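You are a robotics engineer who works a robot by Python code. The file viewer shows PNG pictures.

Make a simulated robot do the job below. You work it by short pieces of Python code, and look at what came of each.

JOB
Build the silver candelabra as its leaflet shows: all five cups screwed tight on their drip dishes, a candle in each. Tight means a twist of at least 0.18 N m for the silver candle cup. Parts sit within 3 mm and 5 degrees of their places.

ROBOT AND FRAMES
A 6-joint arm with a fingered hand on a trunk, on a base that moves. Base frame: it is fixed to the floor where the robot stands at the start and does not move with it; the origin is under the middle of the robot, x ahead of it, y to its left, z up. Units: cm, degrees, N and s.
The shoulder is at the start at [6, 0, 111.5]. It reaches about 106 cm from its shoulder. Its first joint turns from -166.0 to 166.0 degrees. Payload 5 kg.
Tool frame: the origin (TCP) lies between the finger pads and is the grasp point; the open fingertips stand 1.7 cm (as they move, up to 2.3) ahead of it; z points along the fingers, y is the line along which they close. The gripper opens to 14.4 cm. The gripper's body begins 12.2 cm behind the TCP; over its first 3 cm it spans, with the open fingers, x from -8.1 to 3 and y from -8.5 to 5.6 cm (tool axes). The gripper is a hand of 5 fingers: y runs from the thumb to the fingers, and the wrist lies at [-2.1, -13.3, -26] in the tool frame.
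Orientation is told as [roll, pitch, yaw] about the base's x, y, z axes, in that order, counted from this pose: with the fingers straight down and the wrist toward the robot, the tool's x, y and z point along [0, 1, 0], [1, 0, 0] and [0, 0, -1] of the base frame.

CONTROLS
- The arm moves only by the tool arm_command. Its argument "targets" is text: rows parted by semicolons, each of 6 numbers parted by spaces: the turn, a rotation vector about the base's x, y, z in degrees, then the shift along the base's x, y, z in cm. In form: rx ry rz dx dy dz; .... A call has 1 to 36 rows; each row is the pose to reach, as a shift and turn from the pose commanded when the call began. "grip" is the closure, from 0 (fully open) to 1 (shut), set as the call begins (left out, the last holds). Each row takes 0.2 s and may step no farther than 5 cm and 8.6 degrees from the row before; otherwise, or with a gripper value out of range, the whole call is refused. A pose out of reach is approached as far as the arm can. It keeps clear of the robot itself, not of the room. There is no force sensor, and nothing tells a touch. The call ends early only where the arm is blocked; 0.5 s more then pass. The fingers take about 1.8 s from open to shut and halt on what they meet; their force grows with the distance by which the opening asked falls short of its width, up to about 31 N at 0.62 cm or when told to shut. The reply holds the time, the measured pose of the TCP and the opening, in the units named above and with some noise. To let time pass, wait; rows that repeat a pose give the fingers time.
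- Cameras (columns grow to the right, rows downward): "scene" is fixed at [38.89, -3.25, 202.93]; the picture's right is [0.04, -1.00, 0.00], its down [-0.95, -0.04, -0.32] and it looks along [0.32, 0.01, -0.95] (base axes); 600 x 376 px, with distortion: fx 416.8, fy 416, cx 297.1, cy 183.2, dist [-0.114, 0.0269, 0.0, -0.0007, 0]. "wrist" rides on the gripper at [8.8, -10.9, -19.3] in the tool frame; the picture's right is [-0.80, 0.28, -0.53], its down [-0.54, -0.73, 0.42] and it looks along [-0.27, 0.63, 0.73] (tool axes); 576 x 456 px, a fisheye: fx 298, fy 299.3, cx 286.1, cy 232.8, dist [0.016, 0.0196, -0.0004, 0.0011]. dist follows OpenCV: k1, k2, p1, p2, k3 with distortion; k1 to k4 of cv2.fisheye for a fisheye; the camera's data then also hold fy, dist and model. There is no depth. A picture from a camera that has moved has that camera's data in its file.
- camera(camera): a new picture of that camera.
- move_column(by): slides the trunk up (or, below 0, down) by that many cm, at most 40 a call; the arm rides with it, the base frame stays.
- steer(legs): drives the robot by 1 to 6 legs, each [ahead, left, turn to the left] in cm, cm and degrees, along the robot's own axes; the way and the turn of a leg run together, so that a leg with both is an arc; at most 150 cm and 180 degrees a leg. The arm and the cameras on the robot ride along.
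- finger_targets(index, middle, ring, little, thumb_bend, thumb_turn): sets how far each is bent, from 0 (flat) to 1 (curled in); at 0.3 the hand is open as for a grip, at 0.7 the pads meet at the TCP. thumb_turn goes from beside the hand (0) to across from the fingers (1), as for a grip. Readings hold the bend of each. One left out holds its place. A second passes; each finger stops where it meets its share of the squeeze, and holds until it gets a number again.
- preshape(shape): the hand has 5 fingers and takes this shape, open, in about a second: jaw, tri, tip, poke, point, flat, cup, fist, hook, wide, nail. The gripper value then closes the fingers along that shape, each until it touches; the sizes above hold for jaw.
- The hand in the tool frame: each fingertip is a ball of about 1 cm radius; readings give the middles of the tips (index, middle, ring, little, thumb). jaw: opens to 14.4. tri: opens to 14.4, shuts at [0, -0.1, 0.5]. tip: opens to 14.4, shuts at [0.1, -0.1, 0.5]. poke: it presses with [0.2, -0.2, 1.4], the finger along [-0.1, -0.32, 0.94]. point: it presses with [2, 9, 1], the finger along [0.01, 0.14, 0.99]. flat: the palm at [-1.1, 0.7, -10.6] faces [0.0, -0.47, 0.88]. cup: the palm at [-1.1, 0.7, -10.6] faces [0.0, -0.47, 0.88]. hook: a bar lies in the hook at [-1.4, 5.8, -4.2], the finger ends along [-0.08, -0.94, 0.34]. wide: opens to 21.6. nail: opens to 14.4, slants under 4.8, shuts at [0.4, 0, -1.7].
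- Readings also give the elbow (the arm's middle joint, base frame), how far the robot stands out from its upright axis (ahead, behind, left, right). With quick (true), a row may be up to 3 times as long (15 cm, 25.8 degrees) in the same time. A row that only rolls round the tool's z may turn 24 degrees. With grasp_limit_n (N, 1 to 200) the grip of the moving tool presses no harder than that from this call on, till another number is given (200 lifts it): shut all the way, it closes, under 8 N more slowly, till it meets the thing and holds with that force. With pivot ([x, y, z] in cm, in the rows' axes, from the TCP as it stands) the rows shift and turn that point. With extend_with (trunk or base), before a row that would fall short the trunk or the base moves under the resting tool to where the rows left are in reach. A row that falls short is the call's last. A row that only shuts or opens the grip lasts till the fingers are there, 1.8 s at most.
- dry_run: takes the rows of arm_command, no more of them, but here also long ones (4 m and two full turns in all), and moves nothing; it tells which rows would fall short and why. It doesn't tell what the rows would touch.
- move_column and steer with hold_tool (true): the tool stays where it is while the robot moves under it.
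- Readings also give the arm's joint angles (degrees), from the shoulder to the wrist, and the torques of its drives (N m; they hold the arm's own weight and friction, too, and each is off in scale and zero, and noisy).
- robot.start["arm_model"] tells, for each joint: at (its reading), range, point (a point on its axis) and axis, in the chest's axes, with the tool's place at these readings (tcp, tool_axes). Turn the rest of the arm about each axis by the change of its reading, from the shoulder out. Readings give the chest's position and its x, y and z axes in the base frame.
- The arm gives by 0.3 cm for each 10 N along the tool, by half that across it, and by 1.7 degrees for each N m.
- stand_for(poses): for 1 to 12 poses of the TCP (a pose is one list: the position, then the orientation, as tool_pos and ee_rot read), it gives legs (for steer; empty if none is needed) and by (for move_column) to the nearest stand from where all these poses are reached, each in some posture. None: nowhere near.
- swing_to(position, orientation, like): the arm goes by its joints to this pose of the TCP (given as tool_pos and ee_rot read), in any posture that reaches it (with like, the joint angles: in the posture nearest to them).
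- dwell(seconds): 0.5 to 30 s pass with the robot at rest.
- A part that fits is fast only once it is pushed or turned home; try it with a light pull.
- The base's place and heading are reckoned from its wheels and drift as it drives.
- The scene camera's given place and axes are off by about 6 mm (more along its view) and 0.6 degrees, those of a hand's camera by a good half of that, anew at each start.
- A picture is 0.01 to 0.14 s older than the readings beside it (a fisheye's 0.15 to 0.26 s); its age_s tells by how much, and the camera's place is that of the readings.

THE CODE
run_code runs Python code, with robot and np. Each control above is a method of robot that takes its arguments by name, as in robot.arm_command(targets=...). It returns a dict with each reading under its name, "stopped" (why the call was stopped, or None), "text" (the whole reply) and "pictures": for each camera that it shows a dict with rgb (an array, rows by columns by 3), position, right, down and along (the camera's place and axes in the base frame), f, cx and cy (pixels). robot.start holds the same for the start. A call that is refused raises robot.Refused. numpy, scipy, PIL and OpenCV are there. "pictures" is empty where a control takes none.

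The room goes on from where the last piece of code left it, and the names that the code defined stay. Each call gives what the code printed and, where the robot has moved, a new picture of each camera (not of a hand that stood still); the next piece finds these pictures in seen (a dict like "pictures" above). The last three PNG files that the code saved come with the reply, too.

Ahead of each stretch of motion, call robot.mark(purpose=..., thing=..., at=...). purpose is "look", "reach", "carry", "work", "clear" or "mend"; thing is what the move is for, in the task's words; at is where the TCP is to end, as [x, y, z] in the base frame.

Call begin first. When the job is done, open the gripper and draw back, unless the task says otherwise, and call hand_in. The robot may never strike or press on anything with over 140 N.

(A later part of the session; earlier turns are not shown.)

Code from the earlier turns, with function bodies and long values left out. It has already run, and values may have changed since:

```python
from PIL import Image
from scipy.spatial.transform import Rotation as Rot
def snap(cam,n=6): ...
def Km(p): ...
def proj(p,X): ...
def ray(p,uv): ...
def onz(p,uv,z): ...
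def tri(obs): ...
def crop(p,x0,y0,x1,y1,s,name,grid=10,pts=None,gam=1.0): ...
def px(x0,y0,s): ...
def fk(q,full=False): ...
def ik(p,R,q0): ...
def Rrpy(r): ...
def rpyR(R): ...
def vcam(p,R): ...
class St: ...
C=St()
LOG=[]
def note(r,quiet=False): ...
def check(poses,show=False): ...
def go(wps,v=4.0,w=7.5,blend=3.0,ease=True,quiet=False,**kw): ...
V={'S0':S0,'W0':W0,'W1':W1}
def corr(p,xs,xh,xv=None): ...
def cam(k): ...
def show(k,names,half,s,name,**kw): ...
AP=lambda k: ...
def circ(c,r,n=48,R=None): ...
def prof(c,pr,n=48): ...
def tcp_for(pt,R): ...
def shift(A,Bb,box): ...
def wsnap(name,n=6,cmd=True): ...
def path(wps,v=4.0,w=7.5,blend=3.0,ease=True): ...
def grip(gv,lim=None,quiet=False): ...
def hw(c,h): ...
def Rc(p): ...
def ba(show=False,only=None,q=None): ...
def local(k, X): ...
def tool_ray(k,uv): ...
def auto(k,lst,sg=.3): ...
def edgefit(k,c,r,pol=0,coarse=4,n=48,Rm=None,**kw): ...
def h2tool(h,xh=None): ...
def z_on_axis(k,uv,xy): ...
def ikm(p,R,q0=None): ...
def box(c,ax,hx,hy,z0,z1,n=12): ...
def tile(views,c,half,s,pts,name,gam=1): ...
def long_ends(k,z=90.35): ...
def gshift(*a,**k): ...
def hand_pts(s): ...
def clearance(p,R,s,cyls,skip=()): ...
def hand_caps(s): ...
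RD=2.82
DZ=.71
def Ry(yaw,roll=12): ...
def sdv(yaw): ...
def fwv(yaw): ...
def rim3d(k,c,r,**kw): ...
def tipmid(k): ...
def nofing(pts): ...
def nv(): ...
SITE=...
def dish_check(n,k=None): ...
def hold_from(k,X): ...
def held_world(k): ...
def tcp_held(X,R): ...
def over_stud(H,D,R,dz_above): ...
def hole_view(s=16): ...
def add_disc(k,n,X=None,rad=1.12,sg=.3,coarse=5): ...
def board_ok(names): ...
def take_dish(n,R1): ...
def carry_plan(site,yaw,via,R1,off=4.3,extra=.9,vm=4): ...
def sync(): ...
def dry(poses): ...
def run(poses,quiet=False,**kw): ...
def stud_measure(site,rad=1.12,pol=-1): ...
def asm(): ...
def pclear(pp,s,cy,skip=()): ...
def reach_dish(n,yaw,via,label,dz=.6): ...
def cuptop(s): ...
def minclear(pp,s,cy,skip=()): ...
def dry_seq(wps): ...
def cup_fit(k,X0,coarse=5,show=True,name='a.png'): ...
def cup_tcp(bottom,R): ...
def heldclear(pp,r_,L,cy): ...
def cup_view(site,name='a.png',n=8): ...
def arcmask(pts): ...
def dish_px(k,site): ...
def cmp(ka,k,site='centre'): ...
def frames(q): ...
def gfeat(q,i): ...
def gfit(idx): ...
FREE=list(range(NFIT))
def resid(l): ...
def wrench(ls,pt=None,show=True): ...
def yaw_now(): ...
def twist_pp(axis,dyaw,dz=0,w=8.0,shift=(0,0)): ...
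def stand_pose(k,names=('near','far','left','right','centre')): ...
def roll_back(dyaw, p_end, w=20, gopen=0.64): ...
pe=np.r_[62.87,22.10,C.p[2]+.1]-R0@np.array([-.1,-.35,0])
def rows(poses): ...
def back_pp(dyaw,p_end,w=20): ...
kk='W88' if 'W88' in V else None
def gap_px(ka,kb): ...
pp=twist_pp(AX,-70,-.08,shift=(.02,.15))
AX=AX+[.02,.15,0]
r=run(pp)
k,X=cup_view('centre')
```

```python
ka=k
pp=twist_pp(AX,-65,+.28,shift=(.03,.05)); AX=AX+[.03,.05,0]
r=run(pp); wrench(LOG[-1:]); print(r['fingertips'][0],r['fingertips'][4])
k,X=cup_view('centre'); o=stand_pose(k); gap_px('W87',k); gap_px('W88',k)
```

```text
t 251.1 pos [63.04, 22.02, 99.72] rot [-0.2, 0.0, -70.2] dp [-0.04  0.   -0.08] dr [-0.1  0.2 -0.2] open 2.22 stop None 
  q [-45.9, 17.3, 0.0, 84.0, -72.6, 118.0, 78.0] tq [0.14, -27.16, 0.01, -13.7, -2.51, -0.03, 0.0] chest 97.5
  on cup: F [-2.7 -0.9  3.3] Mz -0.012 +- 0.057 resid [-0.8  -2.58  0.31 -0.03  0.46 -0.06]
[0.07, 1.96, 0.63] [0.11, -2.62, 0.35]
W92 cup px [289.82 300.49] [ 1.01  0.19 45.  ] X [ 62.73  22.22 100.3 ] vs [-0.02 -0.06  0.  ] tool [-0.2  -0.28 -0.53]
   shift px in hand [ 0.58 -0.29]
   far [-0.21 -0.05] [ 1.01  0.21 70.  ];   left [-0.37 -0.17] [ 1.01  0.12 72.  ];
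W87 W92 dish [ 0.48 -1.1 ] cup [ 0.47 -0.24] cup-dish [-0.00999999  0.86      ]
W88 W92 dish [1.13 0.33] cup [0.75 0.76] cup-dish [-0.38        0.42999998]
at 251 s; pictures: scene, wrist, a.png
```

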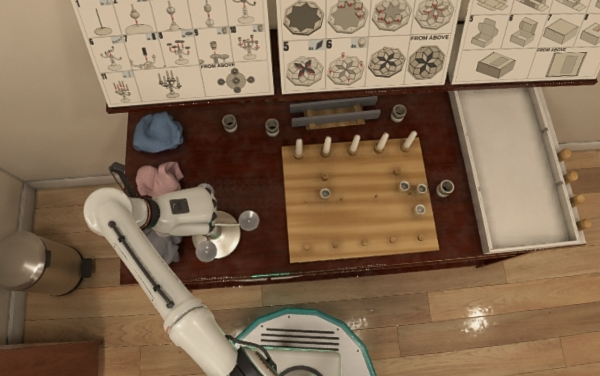

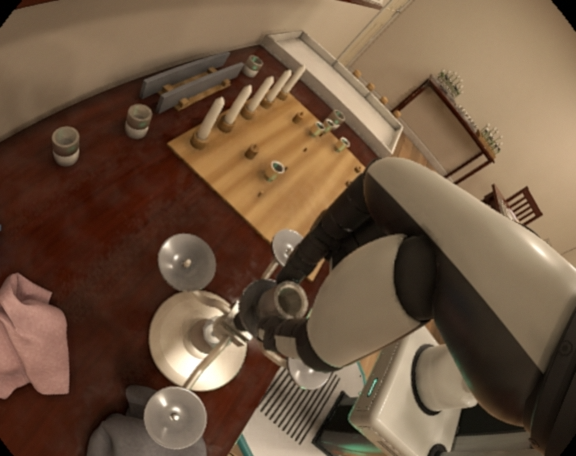

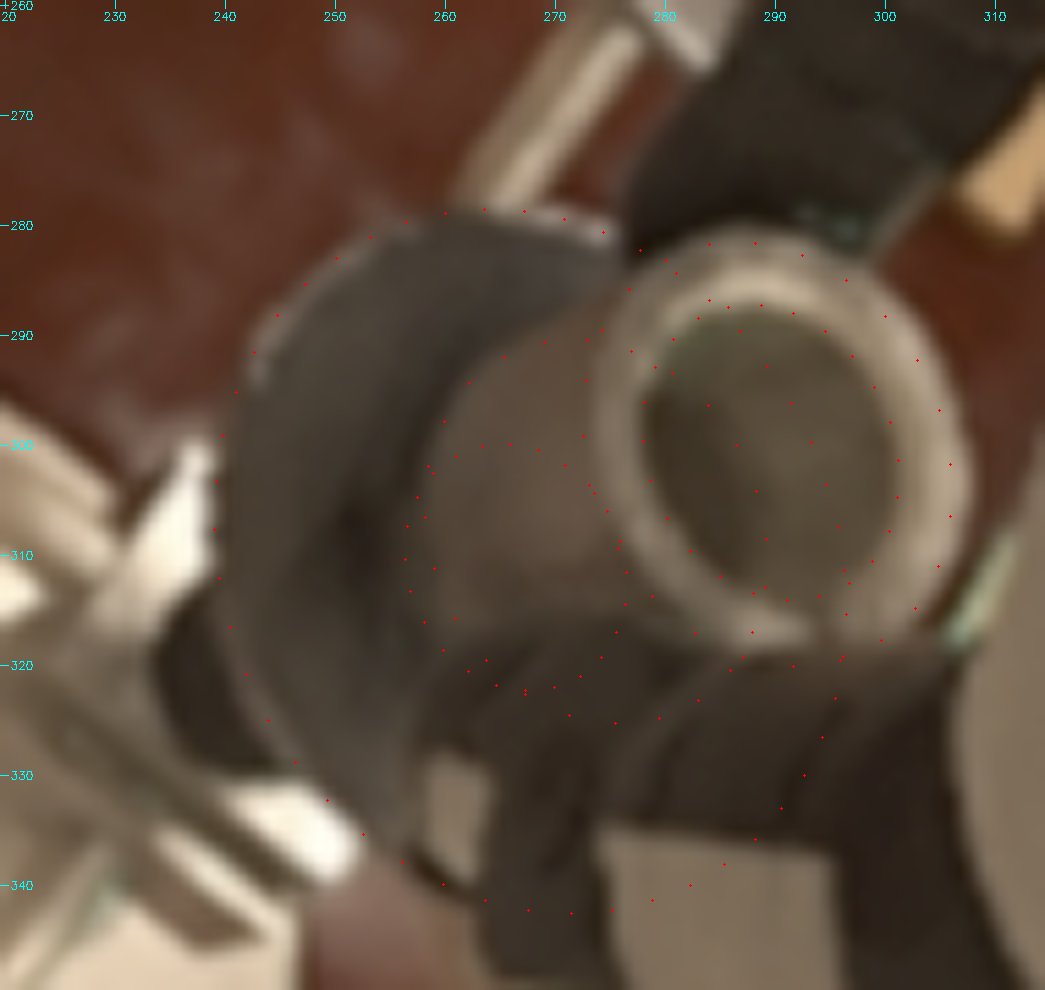

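```python
def stand_rot(k,skip=()):
    cm=cam(k); out=[]
    for s in ('near','far','left','right'):
        if s in skip: continue
        c=SITE[s]+[0,0,.42+DZ-.07]; u=proj(cm,c)[0]
        if not(25<u[0]<550 and 25<u[1]<440) or (u[0]>243 and 160<u[1]<400 and u[0]>243+max(0,260-u[1])): continue
        try: f=edgefit(k,c,RD,0,coarse=8,n=72)
        except Exception as e: continue
        d=(onz(cm,f[0],c[2])-c)[:2]; rr=(SITE[s]-SITE['centre'])[:2]
        out.append((s,round(float(np.degrees(np.cross(rr,d)/(rr@rr))),1),round(float(f[2]),2),int(f[3])))
    return out
def regrip(ax,z,yaw0,lim=12,t=(-.08,-.33)):
    r=grip(.64,quiet=True); FREE.append(len(LOG)-1)
    R0=Ry(yaw0,0); pe=np.r_[ax[:2],z]-R0@np.array([t[0],t[1],0])
    r=run(back_pp(yaw0-yaw_now(),pe),quiet=True); FREE.append(len(LOG)-1)
    k=nv(); wsnap(k); X,f=cup_fit(k,np.r_[ax[:2],z+.55],show=False)
    r=grip(1.0,lim,quiet=True)
    return k
ko=regrip(np.array([62.85,22.10]),99.6,130); gap_px('W89',ko); AX=np.array([62.85,22.10,0])
for dy,dz,sh in ((-65,-.02,(0,.03)),(-70,-.02,(.02,.12)),(-65,-.02,(.05,.05))):
    pp=twist_pp(AX,dy,dz,shift=sh); AX=AX+[sh[0],sh[1],0]
    r=run(pp,quiet=True); w=wrench(LOG[-1:]); k=nv(); wsnap(k); sr=stand_rot(k); print(round(yaw_now()),r['ee_rot'],sr,r['fingertips'][0],r['fingertips'][4])
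    if w[5]<-.14 or not sr or any(abs(x[1])>3 or x[2]>.3 for x in sr): break
k,X=cup_view('centre')
```

```text
W93 cup px [289.17 299.48] [ 1.02  0.17 48.  ] X [ 62.82  22.12 100.15] vs [-0.03  0.02  0.  ] tool [-0.11 -0.24 -0.55]
W89 W93 dish [0.4 0. ] cup [ 0.11 -0.4 ] cup-dish [-0.29000002 -0.4       ]
  on cup: F [ 1.3 -2.1  1.1] Mz 0.056 +- 0.069 resid [ 1.57 -0.34 -0.79 -0.4  -0.47 -0.18]
65 [0.2, -0.2, 64.5] [('near', 0.9, 0.24, 61), ('left', -1.4, 0.16, 62), ('right', -0.3, 0.21, 56)] [0.1, 1.94, 0.59] [-0.04, -2.54, 0.41]
  on cup: F [-0.3  0.1  0.9] Mz -0.021 +- 0.061 resid [-0.03 -0.67 -0.28  0.03 -0.04  0.03]
-5 [-0.1, 0.0, -5.2] [('near', 2.4, 0.2, 72), ('left', 0.3, 0.17, 72)] [0.1, 1.94, 0.59] [-0.04, -2.54, 0.41]
  on cup: F [ 0.4  1.2 -2.7] Mz 0.049 +- 0.057 resid [-0.91  1.58  0.76  0.35 -0.08 -0.04]
-70 [-0.1, 0.0, -70.3] [('far', -0.3, 0.19, 70), ('left', 0.7, 0.13, 72)] [0.15, 1.94, 0.56] [-0.04, -2.54, 0.41]
W97 cup px [289.9  299.65] [ 1.01  0.19 45.  ] X [ 62.78  22.16 100.03] vs [ 0.02 -0.12  0.  ] tool [-0.19 -0.21 -0.53]
   shift px in hand [ 0.66 -1.13]
at 267 s; pictures: scene, wrist, a.png
```

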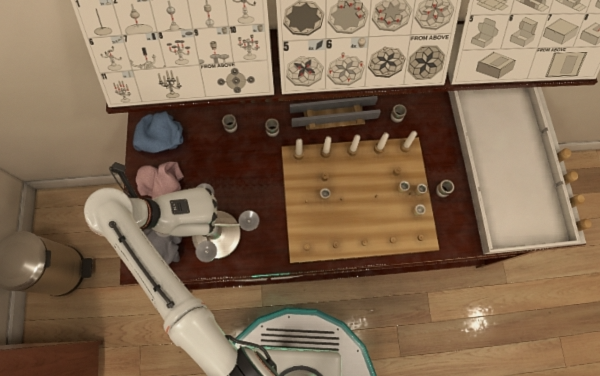

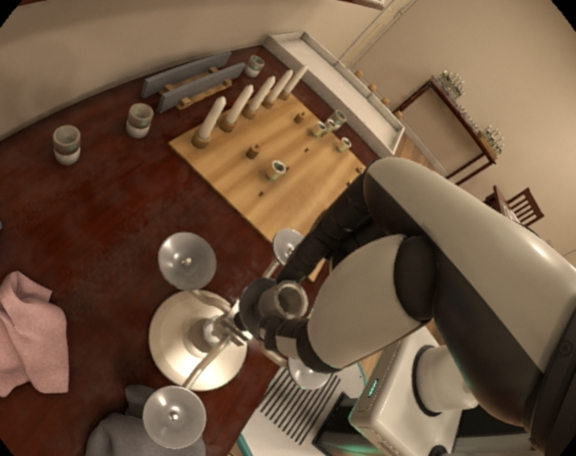

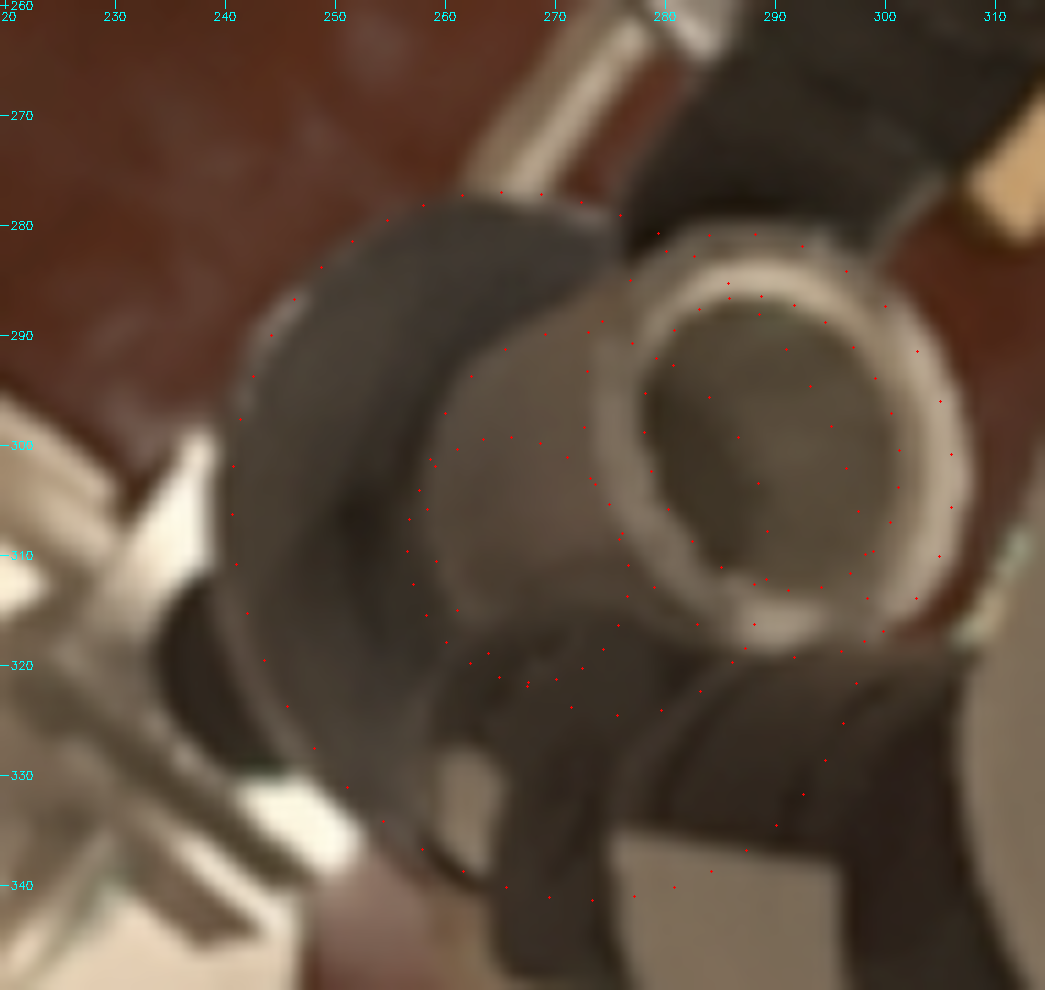

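```python
def descent(ka,kb):
    o=[gshift(V[ka],V[kb],b)[0] for b in ((274,282,306,318),(255,292,272,322),(234,280,262,330),(208,305,240,345),(178,222,235,279),(108,352,176,416))]
    print(ka,kb,'rim',o[0],'body',o[1],'dish',o[2],'hub',o[3],'near',o[4],'right',o[5])
ko=regrip(np.array([62.85,22.10]),99.56,130); descent('W89','W93'); descent('W89',ko); AX=np.array([62.85,22.10,0])
def stroke(segs,thr=-.14,skip=()):
    global AX
    for dy,dz,sh in segs:
        pp=twist_pp(AX,dy,dz,shift=sh); AX=AX+[sh[0],sh[1],0]
        r=run(pp,quiet=True); w=wrench(LOG[-1:]); k=nv(); wsnap(k); sr=stand_rot(k,skip); print(k,round(yaw_now()),r['ee_rot'],sr,r['fingertips'][0],r['fingertips'][4])
        if w[5]<thr or not sr or any(abs(x[1])>3.5 or x[2]>.3 for x in sr): return True
    return False
SEG=((-65,-.02,(0,.05)),(-70,-.02,(.02,.10)),(-65,0,(.03,.02)))
hit=stroke(SEG); k,X=cup_view('centre')
```

```text
W98 cup px [289.29 299.5 ] [ 1.01  0.18 48.  ] X [ 62.93  22.22 100.11] vs [0.08 0.12 0.  ] tool [-0.11 -0.25 -0.58]
W89 W93 rim [ 0.11 -0.38] body [ 0.26 -0.32] dish [ 0.37 -0.02] hub [0.51 0.22] near [0.61 0.06] right [-0.02 -0.02]
W89 W98 rim [ 0.22 -0.4 ] body [ 0.54 -0.57] dish [ 0.61 -0.5 ] hub [ 0.62 -0.22] near [ 0.58 -0.53] right [0.22 0.05]
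  on cup: F [-0.3  1.5  0.5] Mz 0.098 +- 0.068 resid [-0.82 -0.64 -0.08  0.45  0.15 -0.01]
W99 65 [0.1, 0.0, 65.0] [('near', 1.6, 0.2, 61), ('left', -0.1, 0.21, 62), ('right', 0.7, 0.2, 58)] [0.07, 2.03, 0.61] [-0.05, -2.66, 0.37]
  on cup: F [3.2 1.  1.4] Mz 0.087 +- 0.062 resid [ 0.15 -0.04 -2.17 -0.56 -0.76  0.05]
W100 -5 [-0.1, -0.1, -5.2] [('near', 2.1, 0.21, 72), ('left', -0.9, 0.16, 71)] [0.09, 2.09, 0.46] [0.08, -2.64, 0.51]
  on cup: F [-0.  -1.4  1.1] Mz 0.009 +- 0.058 resid [ 0.27 -0.04 -0.22 -0.49  0.08 -0.01]
W101 -70 [-0.2, 0.0, -70.3] [('far', 0.4, 0.21, 70), ('left', 1.3, 0.13, 72)] [0.09, 2.09, 0.46] [0.08, -2.64, 0.51]
W102 cup px [290.56 299.81] [ 1.    0.18 44.  ] X [ 62.77  22.22 100.04] vs [-0.03 -0.15  0.  ] tool [-0.25 -0.19 -0.53]
   shift px in hand [ 1.32 -0.97]
at 282 s; pictures: scene, wrist, a.png
```

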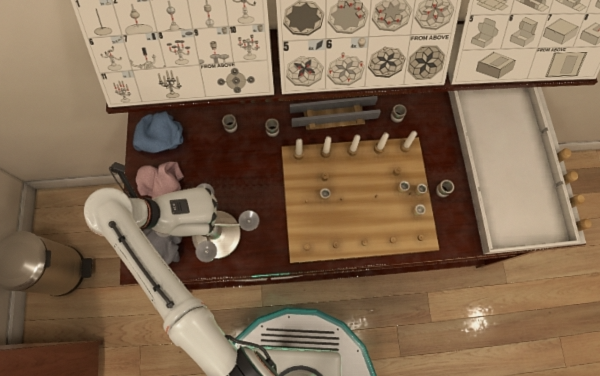

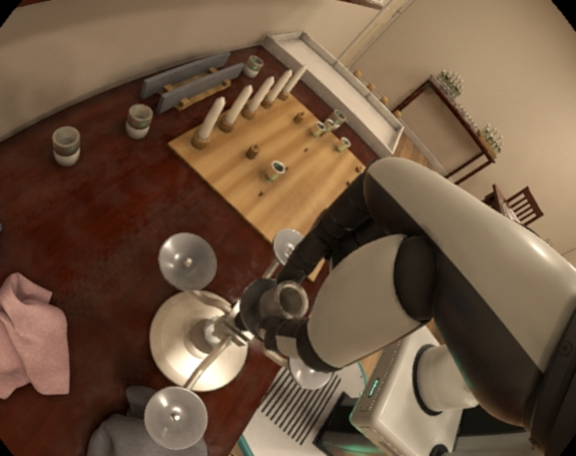

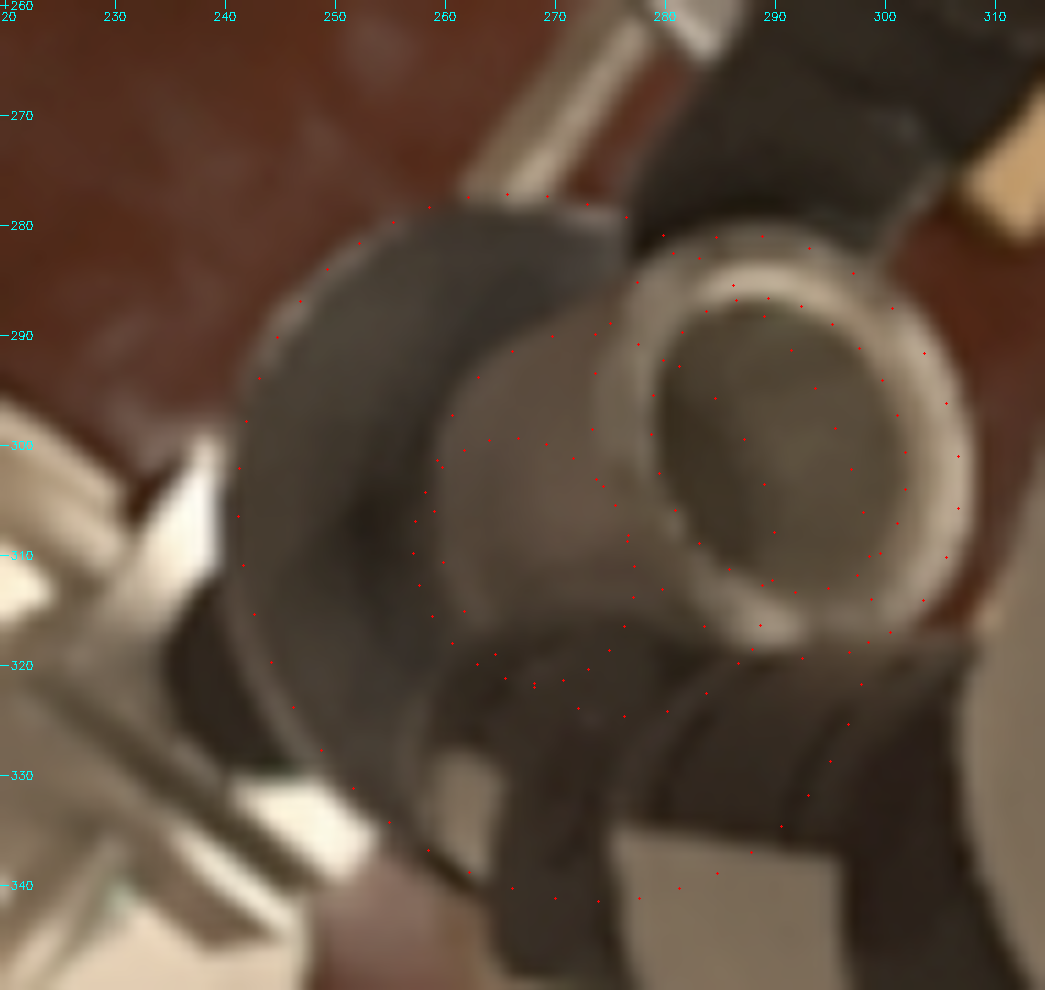

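```python
def on_leaf(cm,u):
    d=ray(cm,np.array(u,float)); o=np.array(cm['position']); d=np.array(d).reshape(-1)[-3:]
    n=np.array([.992,.122,-.36]); c=91.7*.992-111.5*.36
    return o+d*(c-n@o)/(n@d)
L9=on_leaf(cam('S0'),[228,50]); print(L9)
best=[]
for kk in V:
    if not kk.startswith('W'): continue
    try:
        cm=cam(kk); u=proj(cm,L9)[0]; dd=np.linalg.norm(L9-cm['position'])
        if 20<u[0]<556 and 15<u[1]<440 and (L9-cm['position'])@cm['along']>0: best.append((round(dd,1),kk,u.round()))
    except Exception as e: pass
print(sorted(best,key=lambda x:x[0]))
for a,b in (('W87','W92'),('W92','W97'),('W97','W102'),('W87','W102')):
    print(a,b,[gshift(V[a],V[b],bx)[0] for bx in ((274,282,306,316),(236,280,256,328),(215,300,245,345))])
```

```text
[ 94.89903643  14.37264092 125.18585091]
[(np.float64(45.5), 'W29', array([531.,  17.])), (np.float64(45.8), 'W91', array([497.,  23.])), (np.float64(45.8), 'W95', array([497.,  23.])), (np.float64(45.8), 'W100', array([497.,  22.])), (np.float64(46.3), 'W86', array([508.,  40.])), (np.float64(54.3), 'W1', array([272.,  94.]))]
W87 W92 [array([ 0.37, -0.36], dtype=float32), array([ 0.6 , -1.22], dtype=float32), array([ 0.3 , -0.96], dtype=float32)]
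W92 W97 [array([ 0.1 , -0.56], dtype=float32), array([ 0.17, -0.78], dtype=float32), array([ 0.13, -0.67], dtype=float32)]
W97 W102 [array([0.57, 0.05], dtype=float32), array([0.82, 0.26], dtype=float32), array([0.77, 0.37], dtype=float32)]
W87 W102 [array([ 1.07, -0.93], dtype=float32), array([ 1.57, -1.77], dtype=float32), array([ 1.21, -1.31], dtype=float32)]
at 282 s; pictures: none, as the robot has not moved
```

```python
a=crop(V['W86'],440,0,576,110,8,None,grid=20,gam=1.2); b=crop(V['W1'],215,45,351,155,8,None,grid=20,gam=1.2)
Image.fromarray(a).save('a.png'); Image.fromarray(b).save('b.png')
p=snap('scene',8); Image.fromarray(crop(p,150,0,280,100,10,None,grid=20,gam=1.2)).save('c.png')
```

```text
at 282 s; pictures: a.png, b.png, c.png
```

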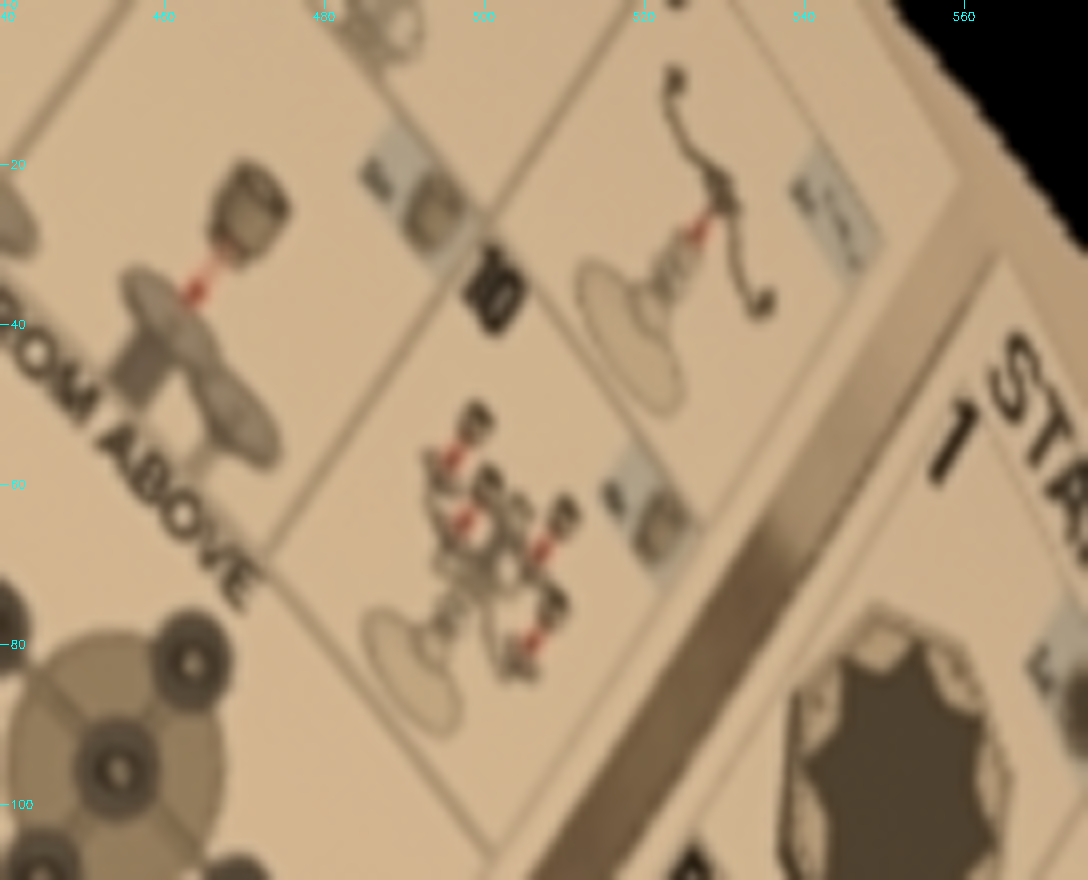

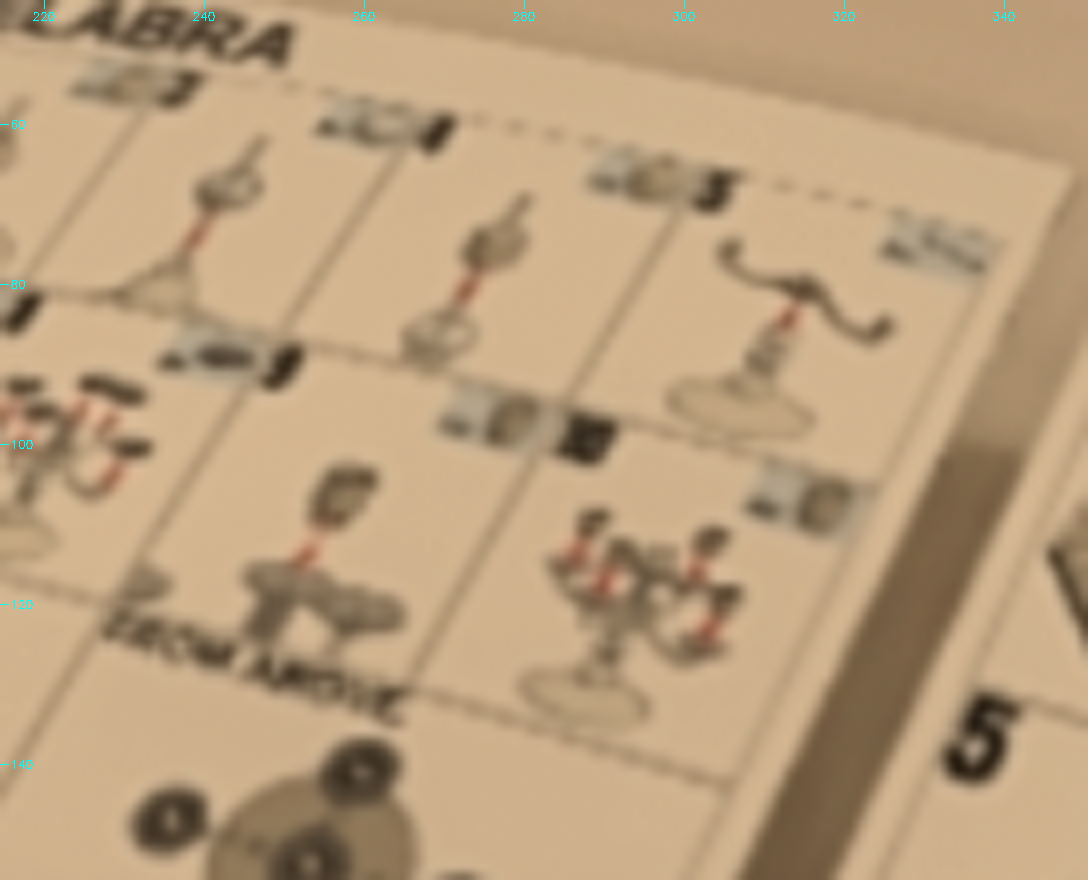

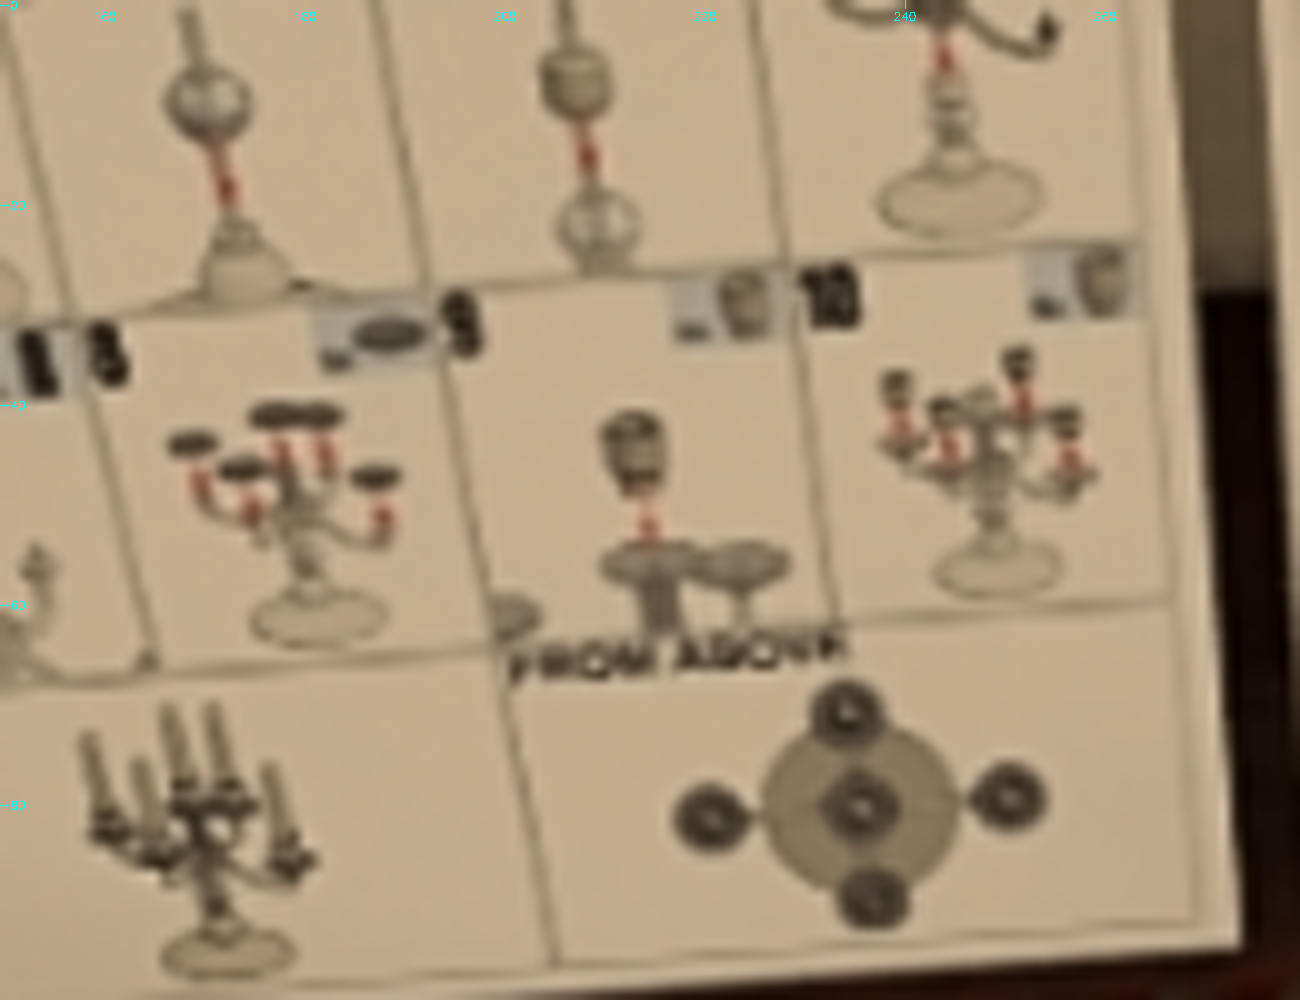

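```python
ko=regrip(np.array([62.85,22.10]),99.54,130,lim=18); descent('W89',ko); descent('W98',ko); AX=np.array([62.85,22.10,0])
wrench(LOG[-1:]); print(LOG[-1]['fingertips'])
hit=stroke(((-35,-.02,(0,.02)),)); k,X=cup_view('centre')
```

```text
W103 cup px [288.81 299.46] [ 1.01  0.17 48.  ] X [ 62.82  22.13 100.09] vs [-0.03  0.03  0.  ] tool [-0.07 -0.27 -0.58]
W89 W103 rim [-0.17 -0.42] body [ 0.53 -0.58] dish [ 0.64 -0.58] hub [ 0.75 -0.37] near [ 0.74 -0.54] right [ 0.36 -0.27]
W98 W103 rim [-0.43 -0.02] body [-0.02  0.05] dish [ 0.02 -0.07] hub [ 0.12 -0.18] near [ 0.16 -0.01] right [ 0.14 -0.32]
  on cup: F [-0.9 -0.4  0.2] Mz 0.019 +- 0.074 resid [-0.5  -0.16  0.05 -0.1   0.21  0.07]
[[0.03, 2.01, 0.65], [-1.24, -0.47, -7.52], [-3.44, -1.03, -8.64], [-5.14, -1.0, -9.48], [0.01, -2.64, 0.34]]
  on cup: F [-1.  -0.8  0.5] Mz -0.126 +- 0.067 resid [ 0.02 -0.63  0.37 -0.1   0.2   0.16]
W104 95 [0.2, 0.2, 94.6] [('near', 1.0, 0.22, 68), ('right', 0.0, 0.15, 56)] [0.03, 1.89, 0.61] [-0.09, -2.64, 0.42]
W105 cup px [289.37 299.54] [ 1.03  0.16 44.  ] X [ 62.9   22.16 100.  ] vs [-0.03  0.1   0.  ] tool [-0.14 -0.23 -0.53]
   shift px in hand [ 0.13 -1.24]
at 291 s; pictures: scene, wrist, a.png
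```

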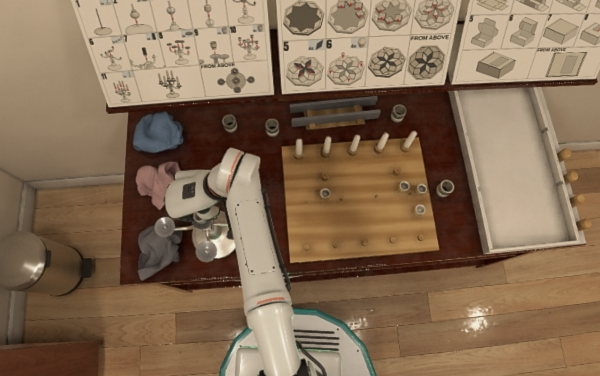

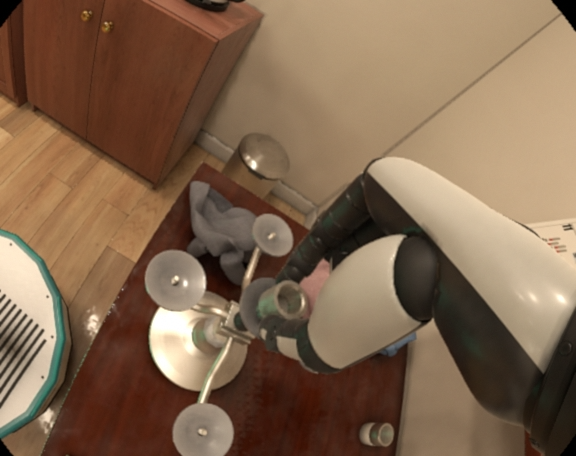

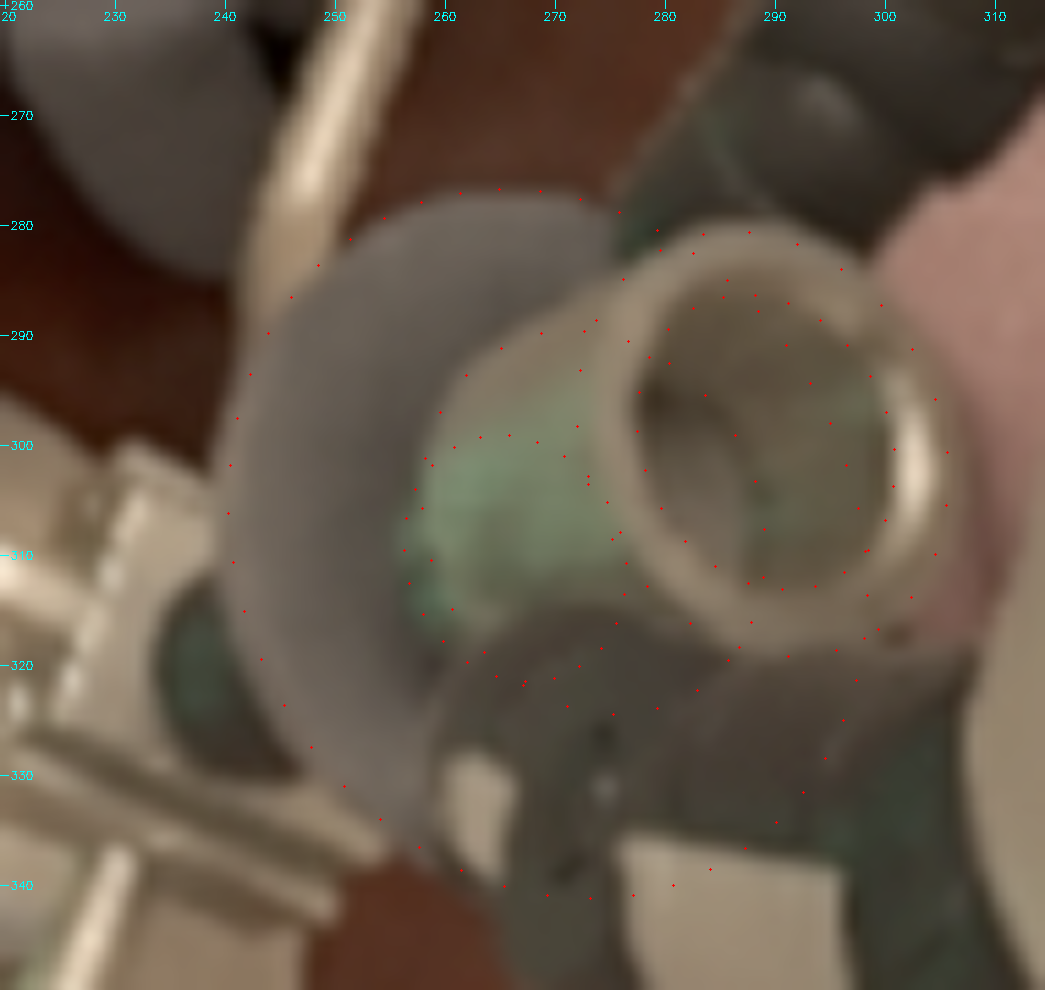

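```python
hit=stroke(((-30,-.02,(0,.03)),)); k,X=cup_view('centre')
print(gshift(V['W105'],V[k],(256,318,300,352)),gshift(V['W105'],V[k],(278,255,305,280)))
```

```text
on cup: F [1.  0.2 0.6] Mz -0.055 +- 0.068 resid [ 0.14  0.07 -0.89  0.02 -0.23  0.03]
W106 65 [0.0, 0.2, 64.8] [('near', 1.4, 0.2, 61), ('left', -0.9, 0.19, 62), ('right', 0.5, 0.19, 57)] [0.03, 1.89, 0.61] [0.11, -2.58, 0.39]
W107 cup px [288.78 299.38] [ 1.01  0.19 48.  ] X [ 62.94  22.13 100.04] vs [-0.03  0.11  0.  ] tool [-0.09 -0.24 -0.53]
   shift px in hand [-0.46 -1.39]
(array([-0.8 , -0.42], dtype=float32), 0.95) (array([-0.53,  0.05], dtype=float32), 0.59)
at 293 s; pictures: scene, wrist, a.png
```

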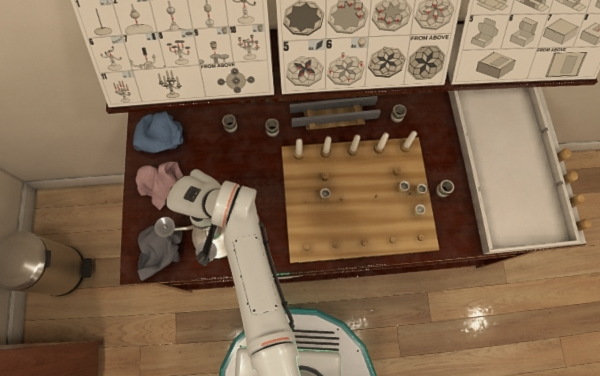

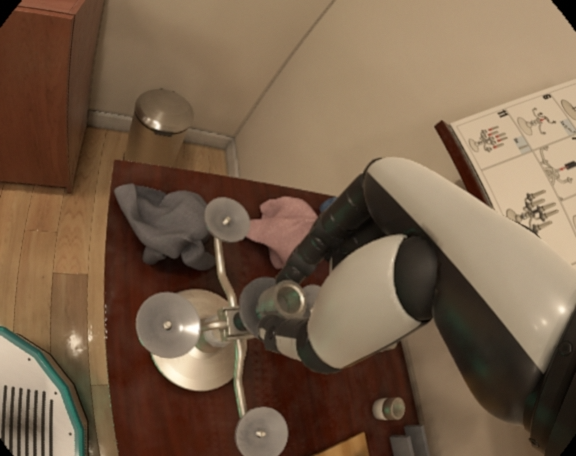

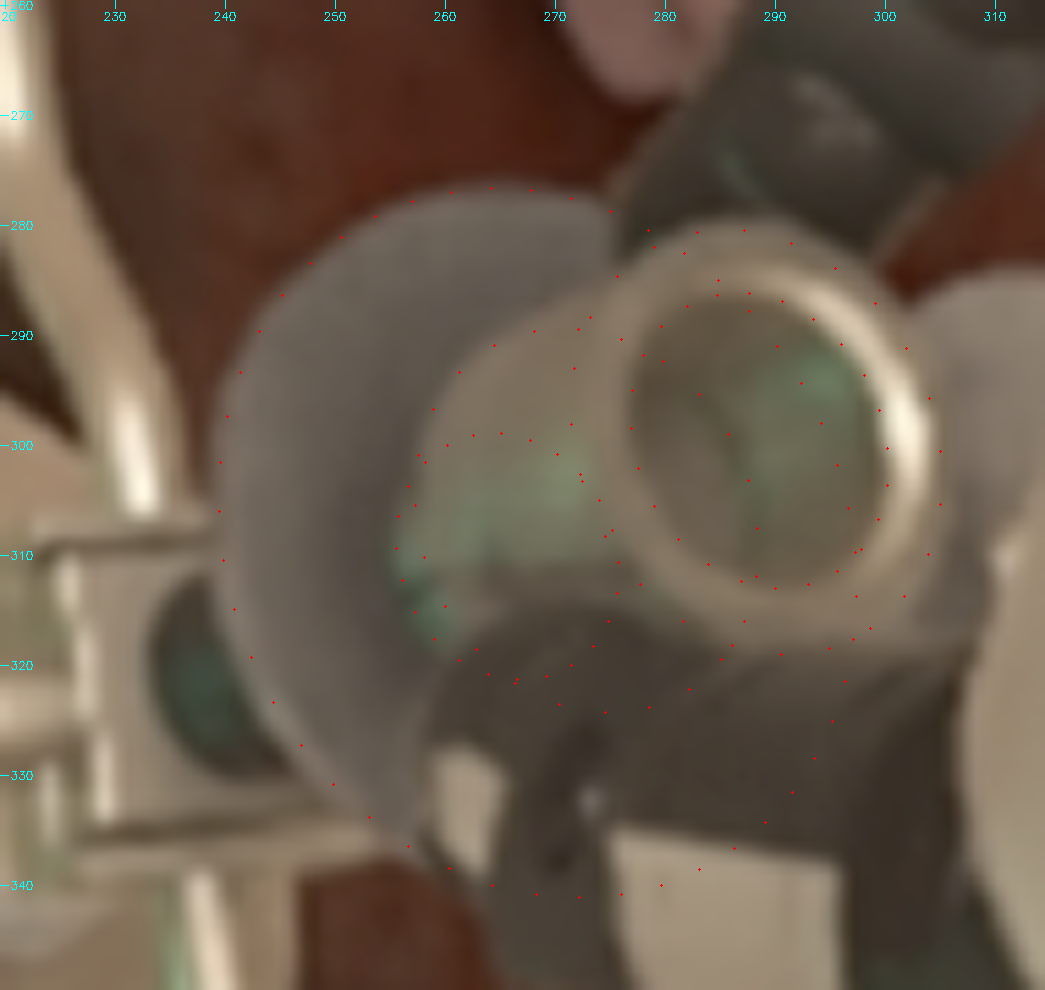

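```python
hit=stroke(((-45,-.015,(0.01,.06)),(-45,-.01,(0.02,.06)),(-45,0,(0.02,.0)))); k,X=cup_view('centre')
```

```text
on cup: F [1.6 2.5 0.5] Mz 0.013 +- 0.070 resid [-0.65 -0.41 -1.06  0.26 -0.63  0.14]
W108 20 [-0.1, 0.1, 19.8] [('near', 2.4, 0.18, 72), ('left', -0.1, 0.21, 67)] [0.03, 1.89, 0.61] [0.11, -2.58, 0.39]
  on cup: F [2.5 1.8 0.7] Mz -0.002 +- 0.059 resid [ 0.15 -0.01 -1.7  -0.23 -0.67  0.17]
W109 -25 [0.4, -0.1, -25.2] [('near', 2.3, 0.22, 68), ('far', -0.8, 0.19, 70), ('left', -0.1, 0.17, 66)] [0.03, 1.89, 0.61] [0.11, -2.58, 0.39]
  on cup: F [1.2 0.6 0.7] Mz -0.043 +- 0.057 resid [ 0.2  -0.25 -0.76 -0.24 -0.27  0.12]
W110 -70 [0.1, 0.0, -70.0] [('far', -0.1, 0.22, 71), ('left', 0.9, 0.14, 71)] [0.06, 1.96, 0.54] [0.13, -2.48, 0.43]
W111 cup px [289.36 299.46] [ 1.01  0.15 48.  ] X [62.84 22.18 99.96] vs [ 0.06 -0.09  0.  ] tool [-0.14 -0.22 -0.53]
   shift px in hand [ 0.12 -1.32]
at 299 s; pictures: scene, wrist, a.png
```

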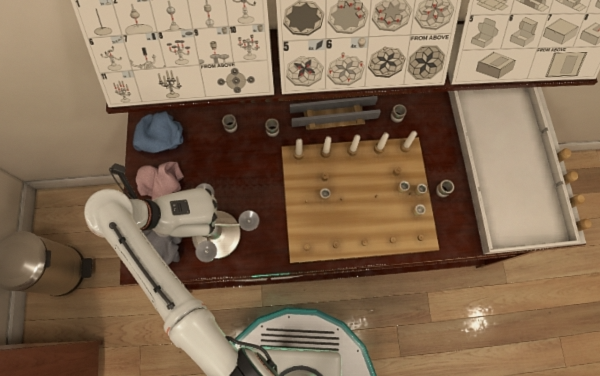

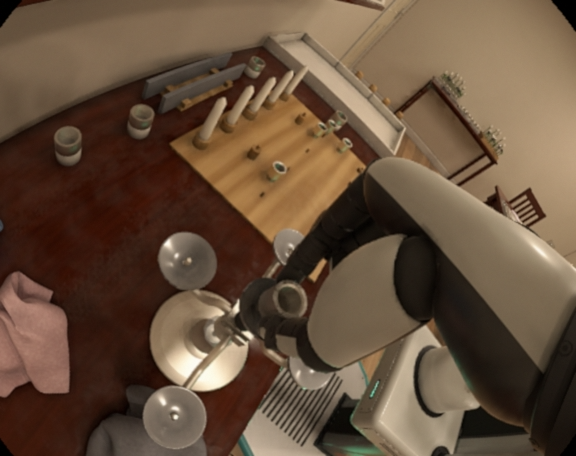

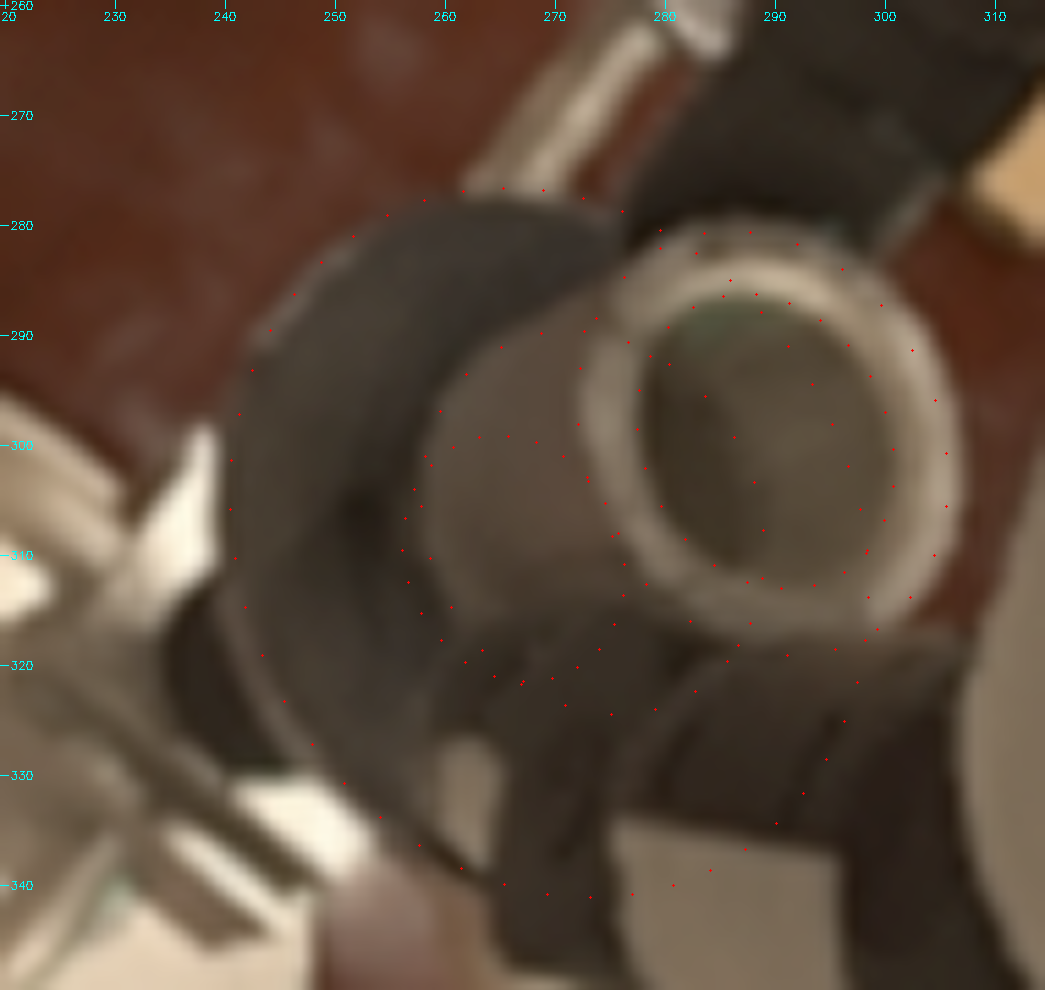

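```python
ko=regrip(np.array([62.84,22.11]),99.49,130,lim=18); descent('W89',ko); descent('W103',ko); AX=np.array([62.84,22.11,0])
SEG=((-50,-.015,(0,.03)),(-50,-.015,(0,.03)),(-50,-.015,(0,.05)),(-50,-.01,(.02,.02)))
hit=stroke(SEG); k,X=cup_view('centre')
```

```text
W112 cup px [289.2  299.96] [ 1.    0.16 48.  ] X [ 62.85  22.22 100.04] vs [0.01 0.11 0.  ] tool [-0.12 -0.28 -0.57]
W89 W112 rim [0.1  0.06] body [ 0.7  -0.57] dish [ 0.99 -0.75] hub [ 0.58 -0.35] near [-0.02 -0.57] right [1.12 1.2 ]
W103 W112 rim [0.28 0.44] body [0.18 0.01] dish [ 0.35 -0.19] hub [-0.17  0.05] near [-0.77  0.01] right [0.77 1.5 ]
  on cup: F [ 0.2 -3.   0.6] Mz -0.036 +- 0.067 resid [ 1.79 -0.49  0.26 -0.56 -0.24 -0.07]
W113 80 [0.0, 0.0, 80.0] [('near', 2.0, 0.26, 70), ('left', -0.2, 0.16, 70), ('right', 1.0, 0.21, 52)] [0.14, 1.77, 0.56] [-0.08, -2.67, 0.39]
  on cup: F [-0.7  0.1  0.2] Mz 0.028 +- 0.073 resid [-0.65  0.84 -0.64 -0.05  0.25 -0.01]
W114 30 [0.2, 0.0, 29.9] [('near', 1.9, 0.2, 68), ('left', -0.6, 0.2, 63)] [0.07, 1.87, 0.56] [0.0, -2.62, 0.44]
  on cup: F [-0.5  0.2  0.8] Mz -0.047 +- 0.059 resid [-0.06 -0.03 -0.64  0.06  0.07  0.02]
W115 -20 [-0.2, -0.2, -20.1] [('near', 2.5, 0.17, 72), ('far', -1.1, 0.2, 72), ('left', 0.4, 0.19, 67)] [0.07, 1.87, 0.56] [0.0, -2.62, 0.44]
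  on cup: F [-1.3  0.4 -0.6] Mz -0.095 +- 0.058 resid [-0.54  0.55  0.33  0.41  0.39 -0.02]
W116 -70 [0.1, -0.1, -70.4] [('far', -1.0, 0.21, 70), ('left', 0.2, 0.13, 72)] [0.07, 1.87, 0.56] [0.0, -2.62, 0.44]
W117 cup px [288.83 300.36] [ 1.01  0.22 46.  ] X [62.78 22.22 99.98] vs [0.05 0.   0.  ] tool [-0.12 -0.31 -0.53]
   shift px in hand [-0.4  -0.42]
at 315 s; pictures: scene, wrist, a.png
```

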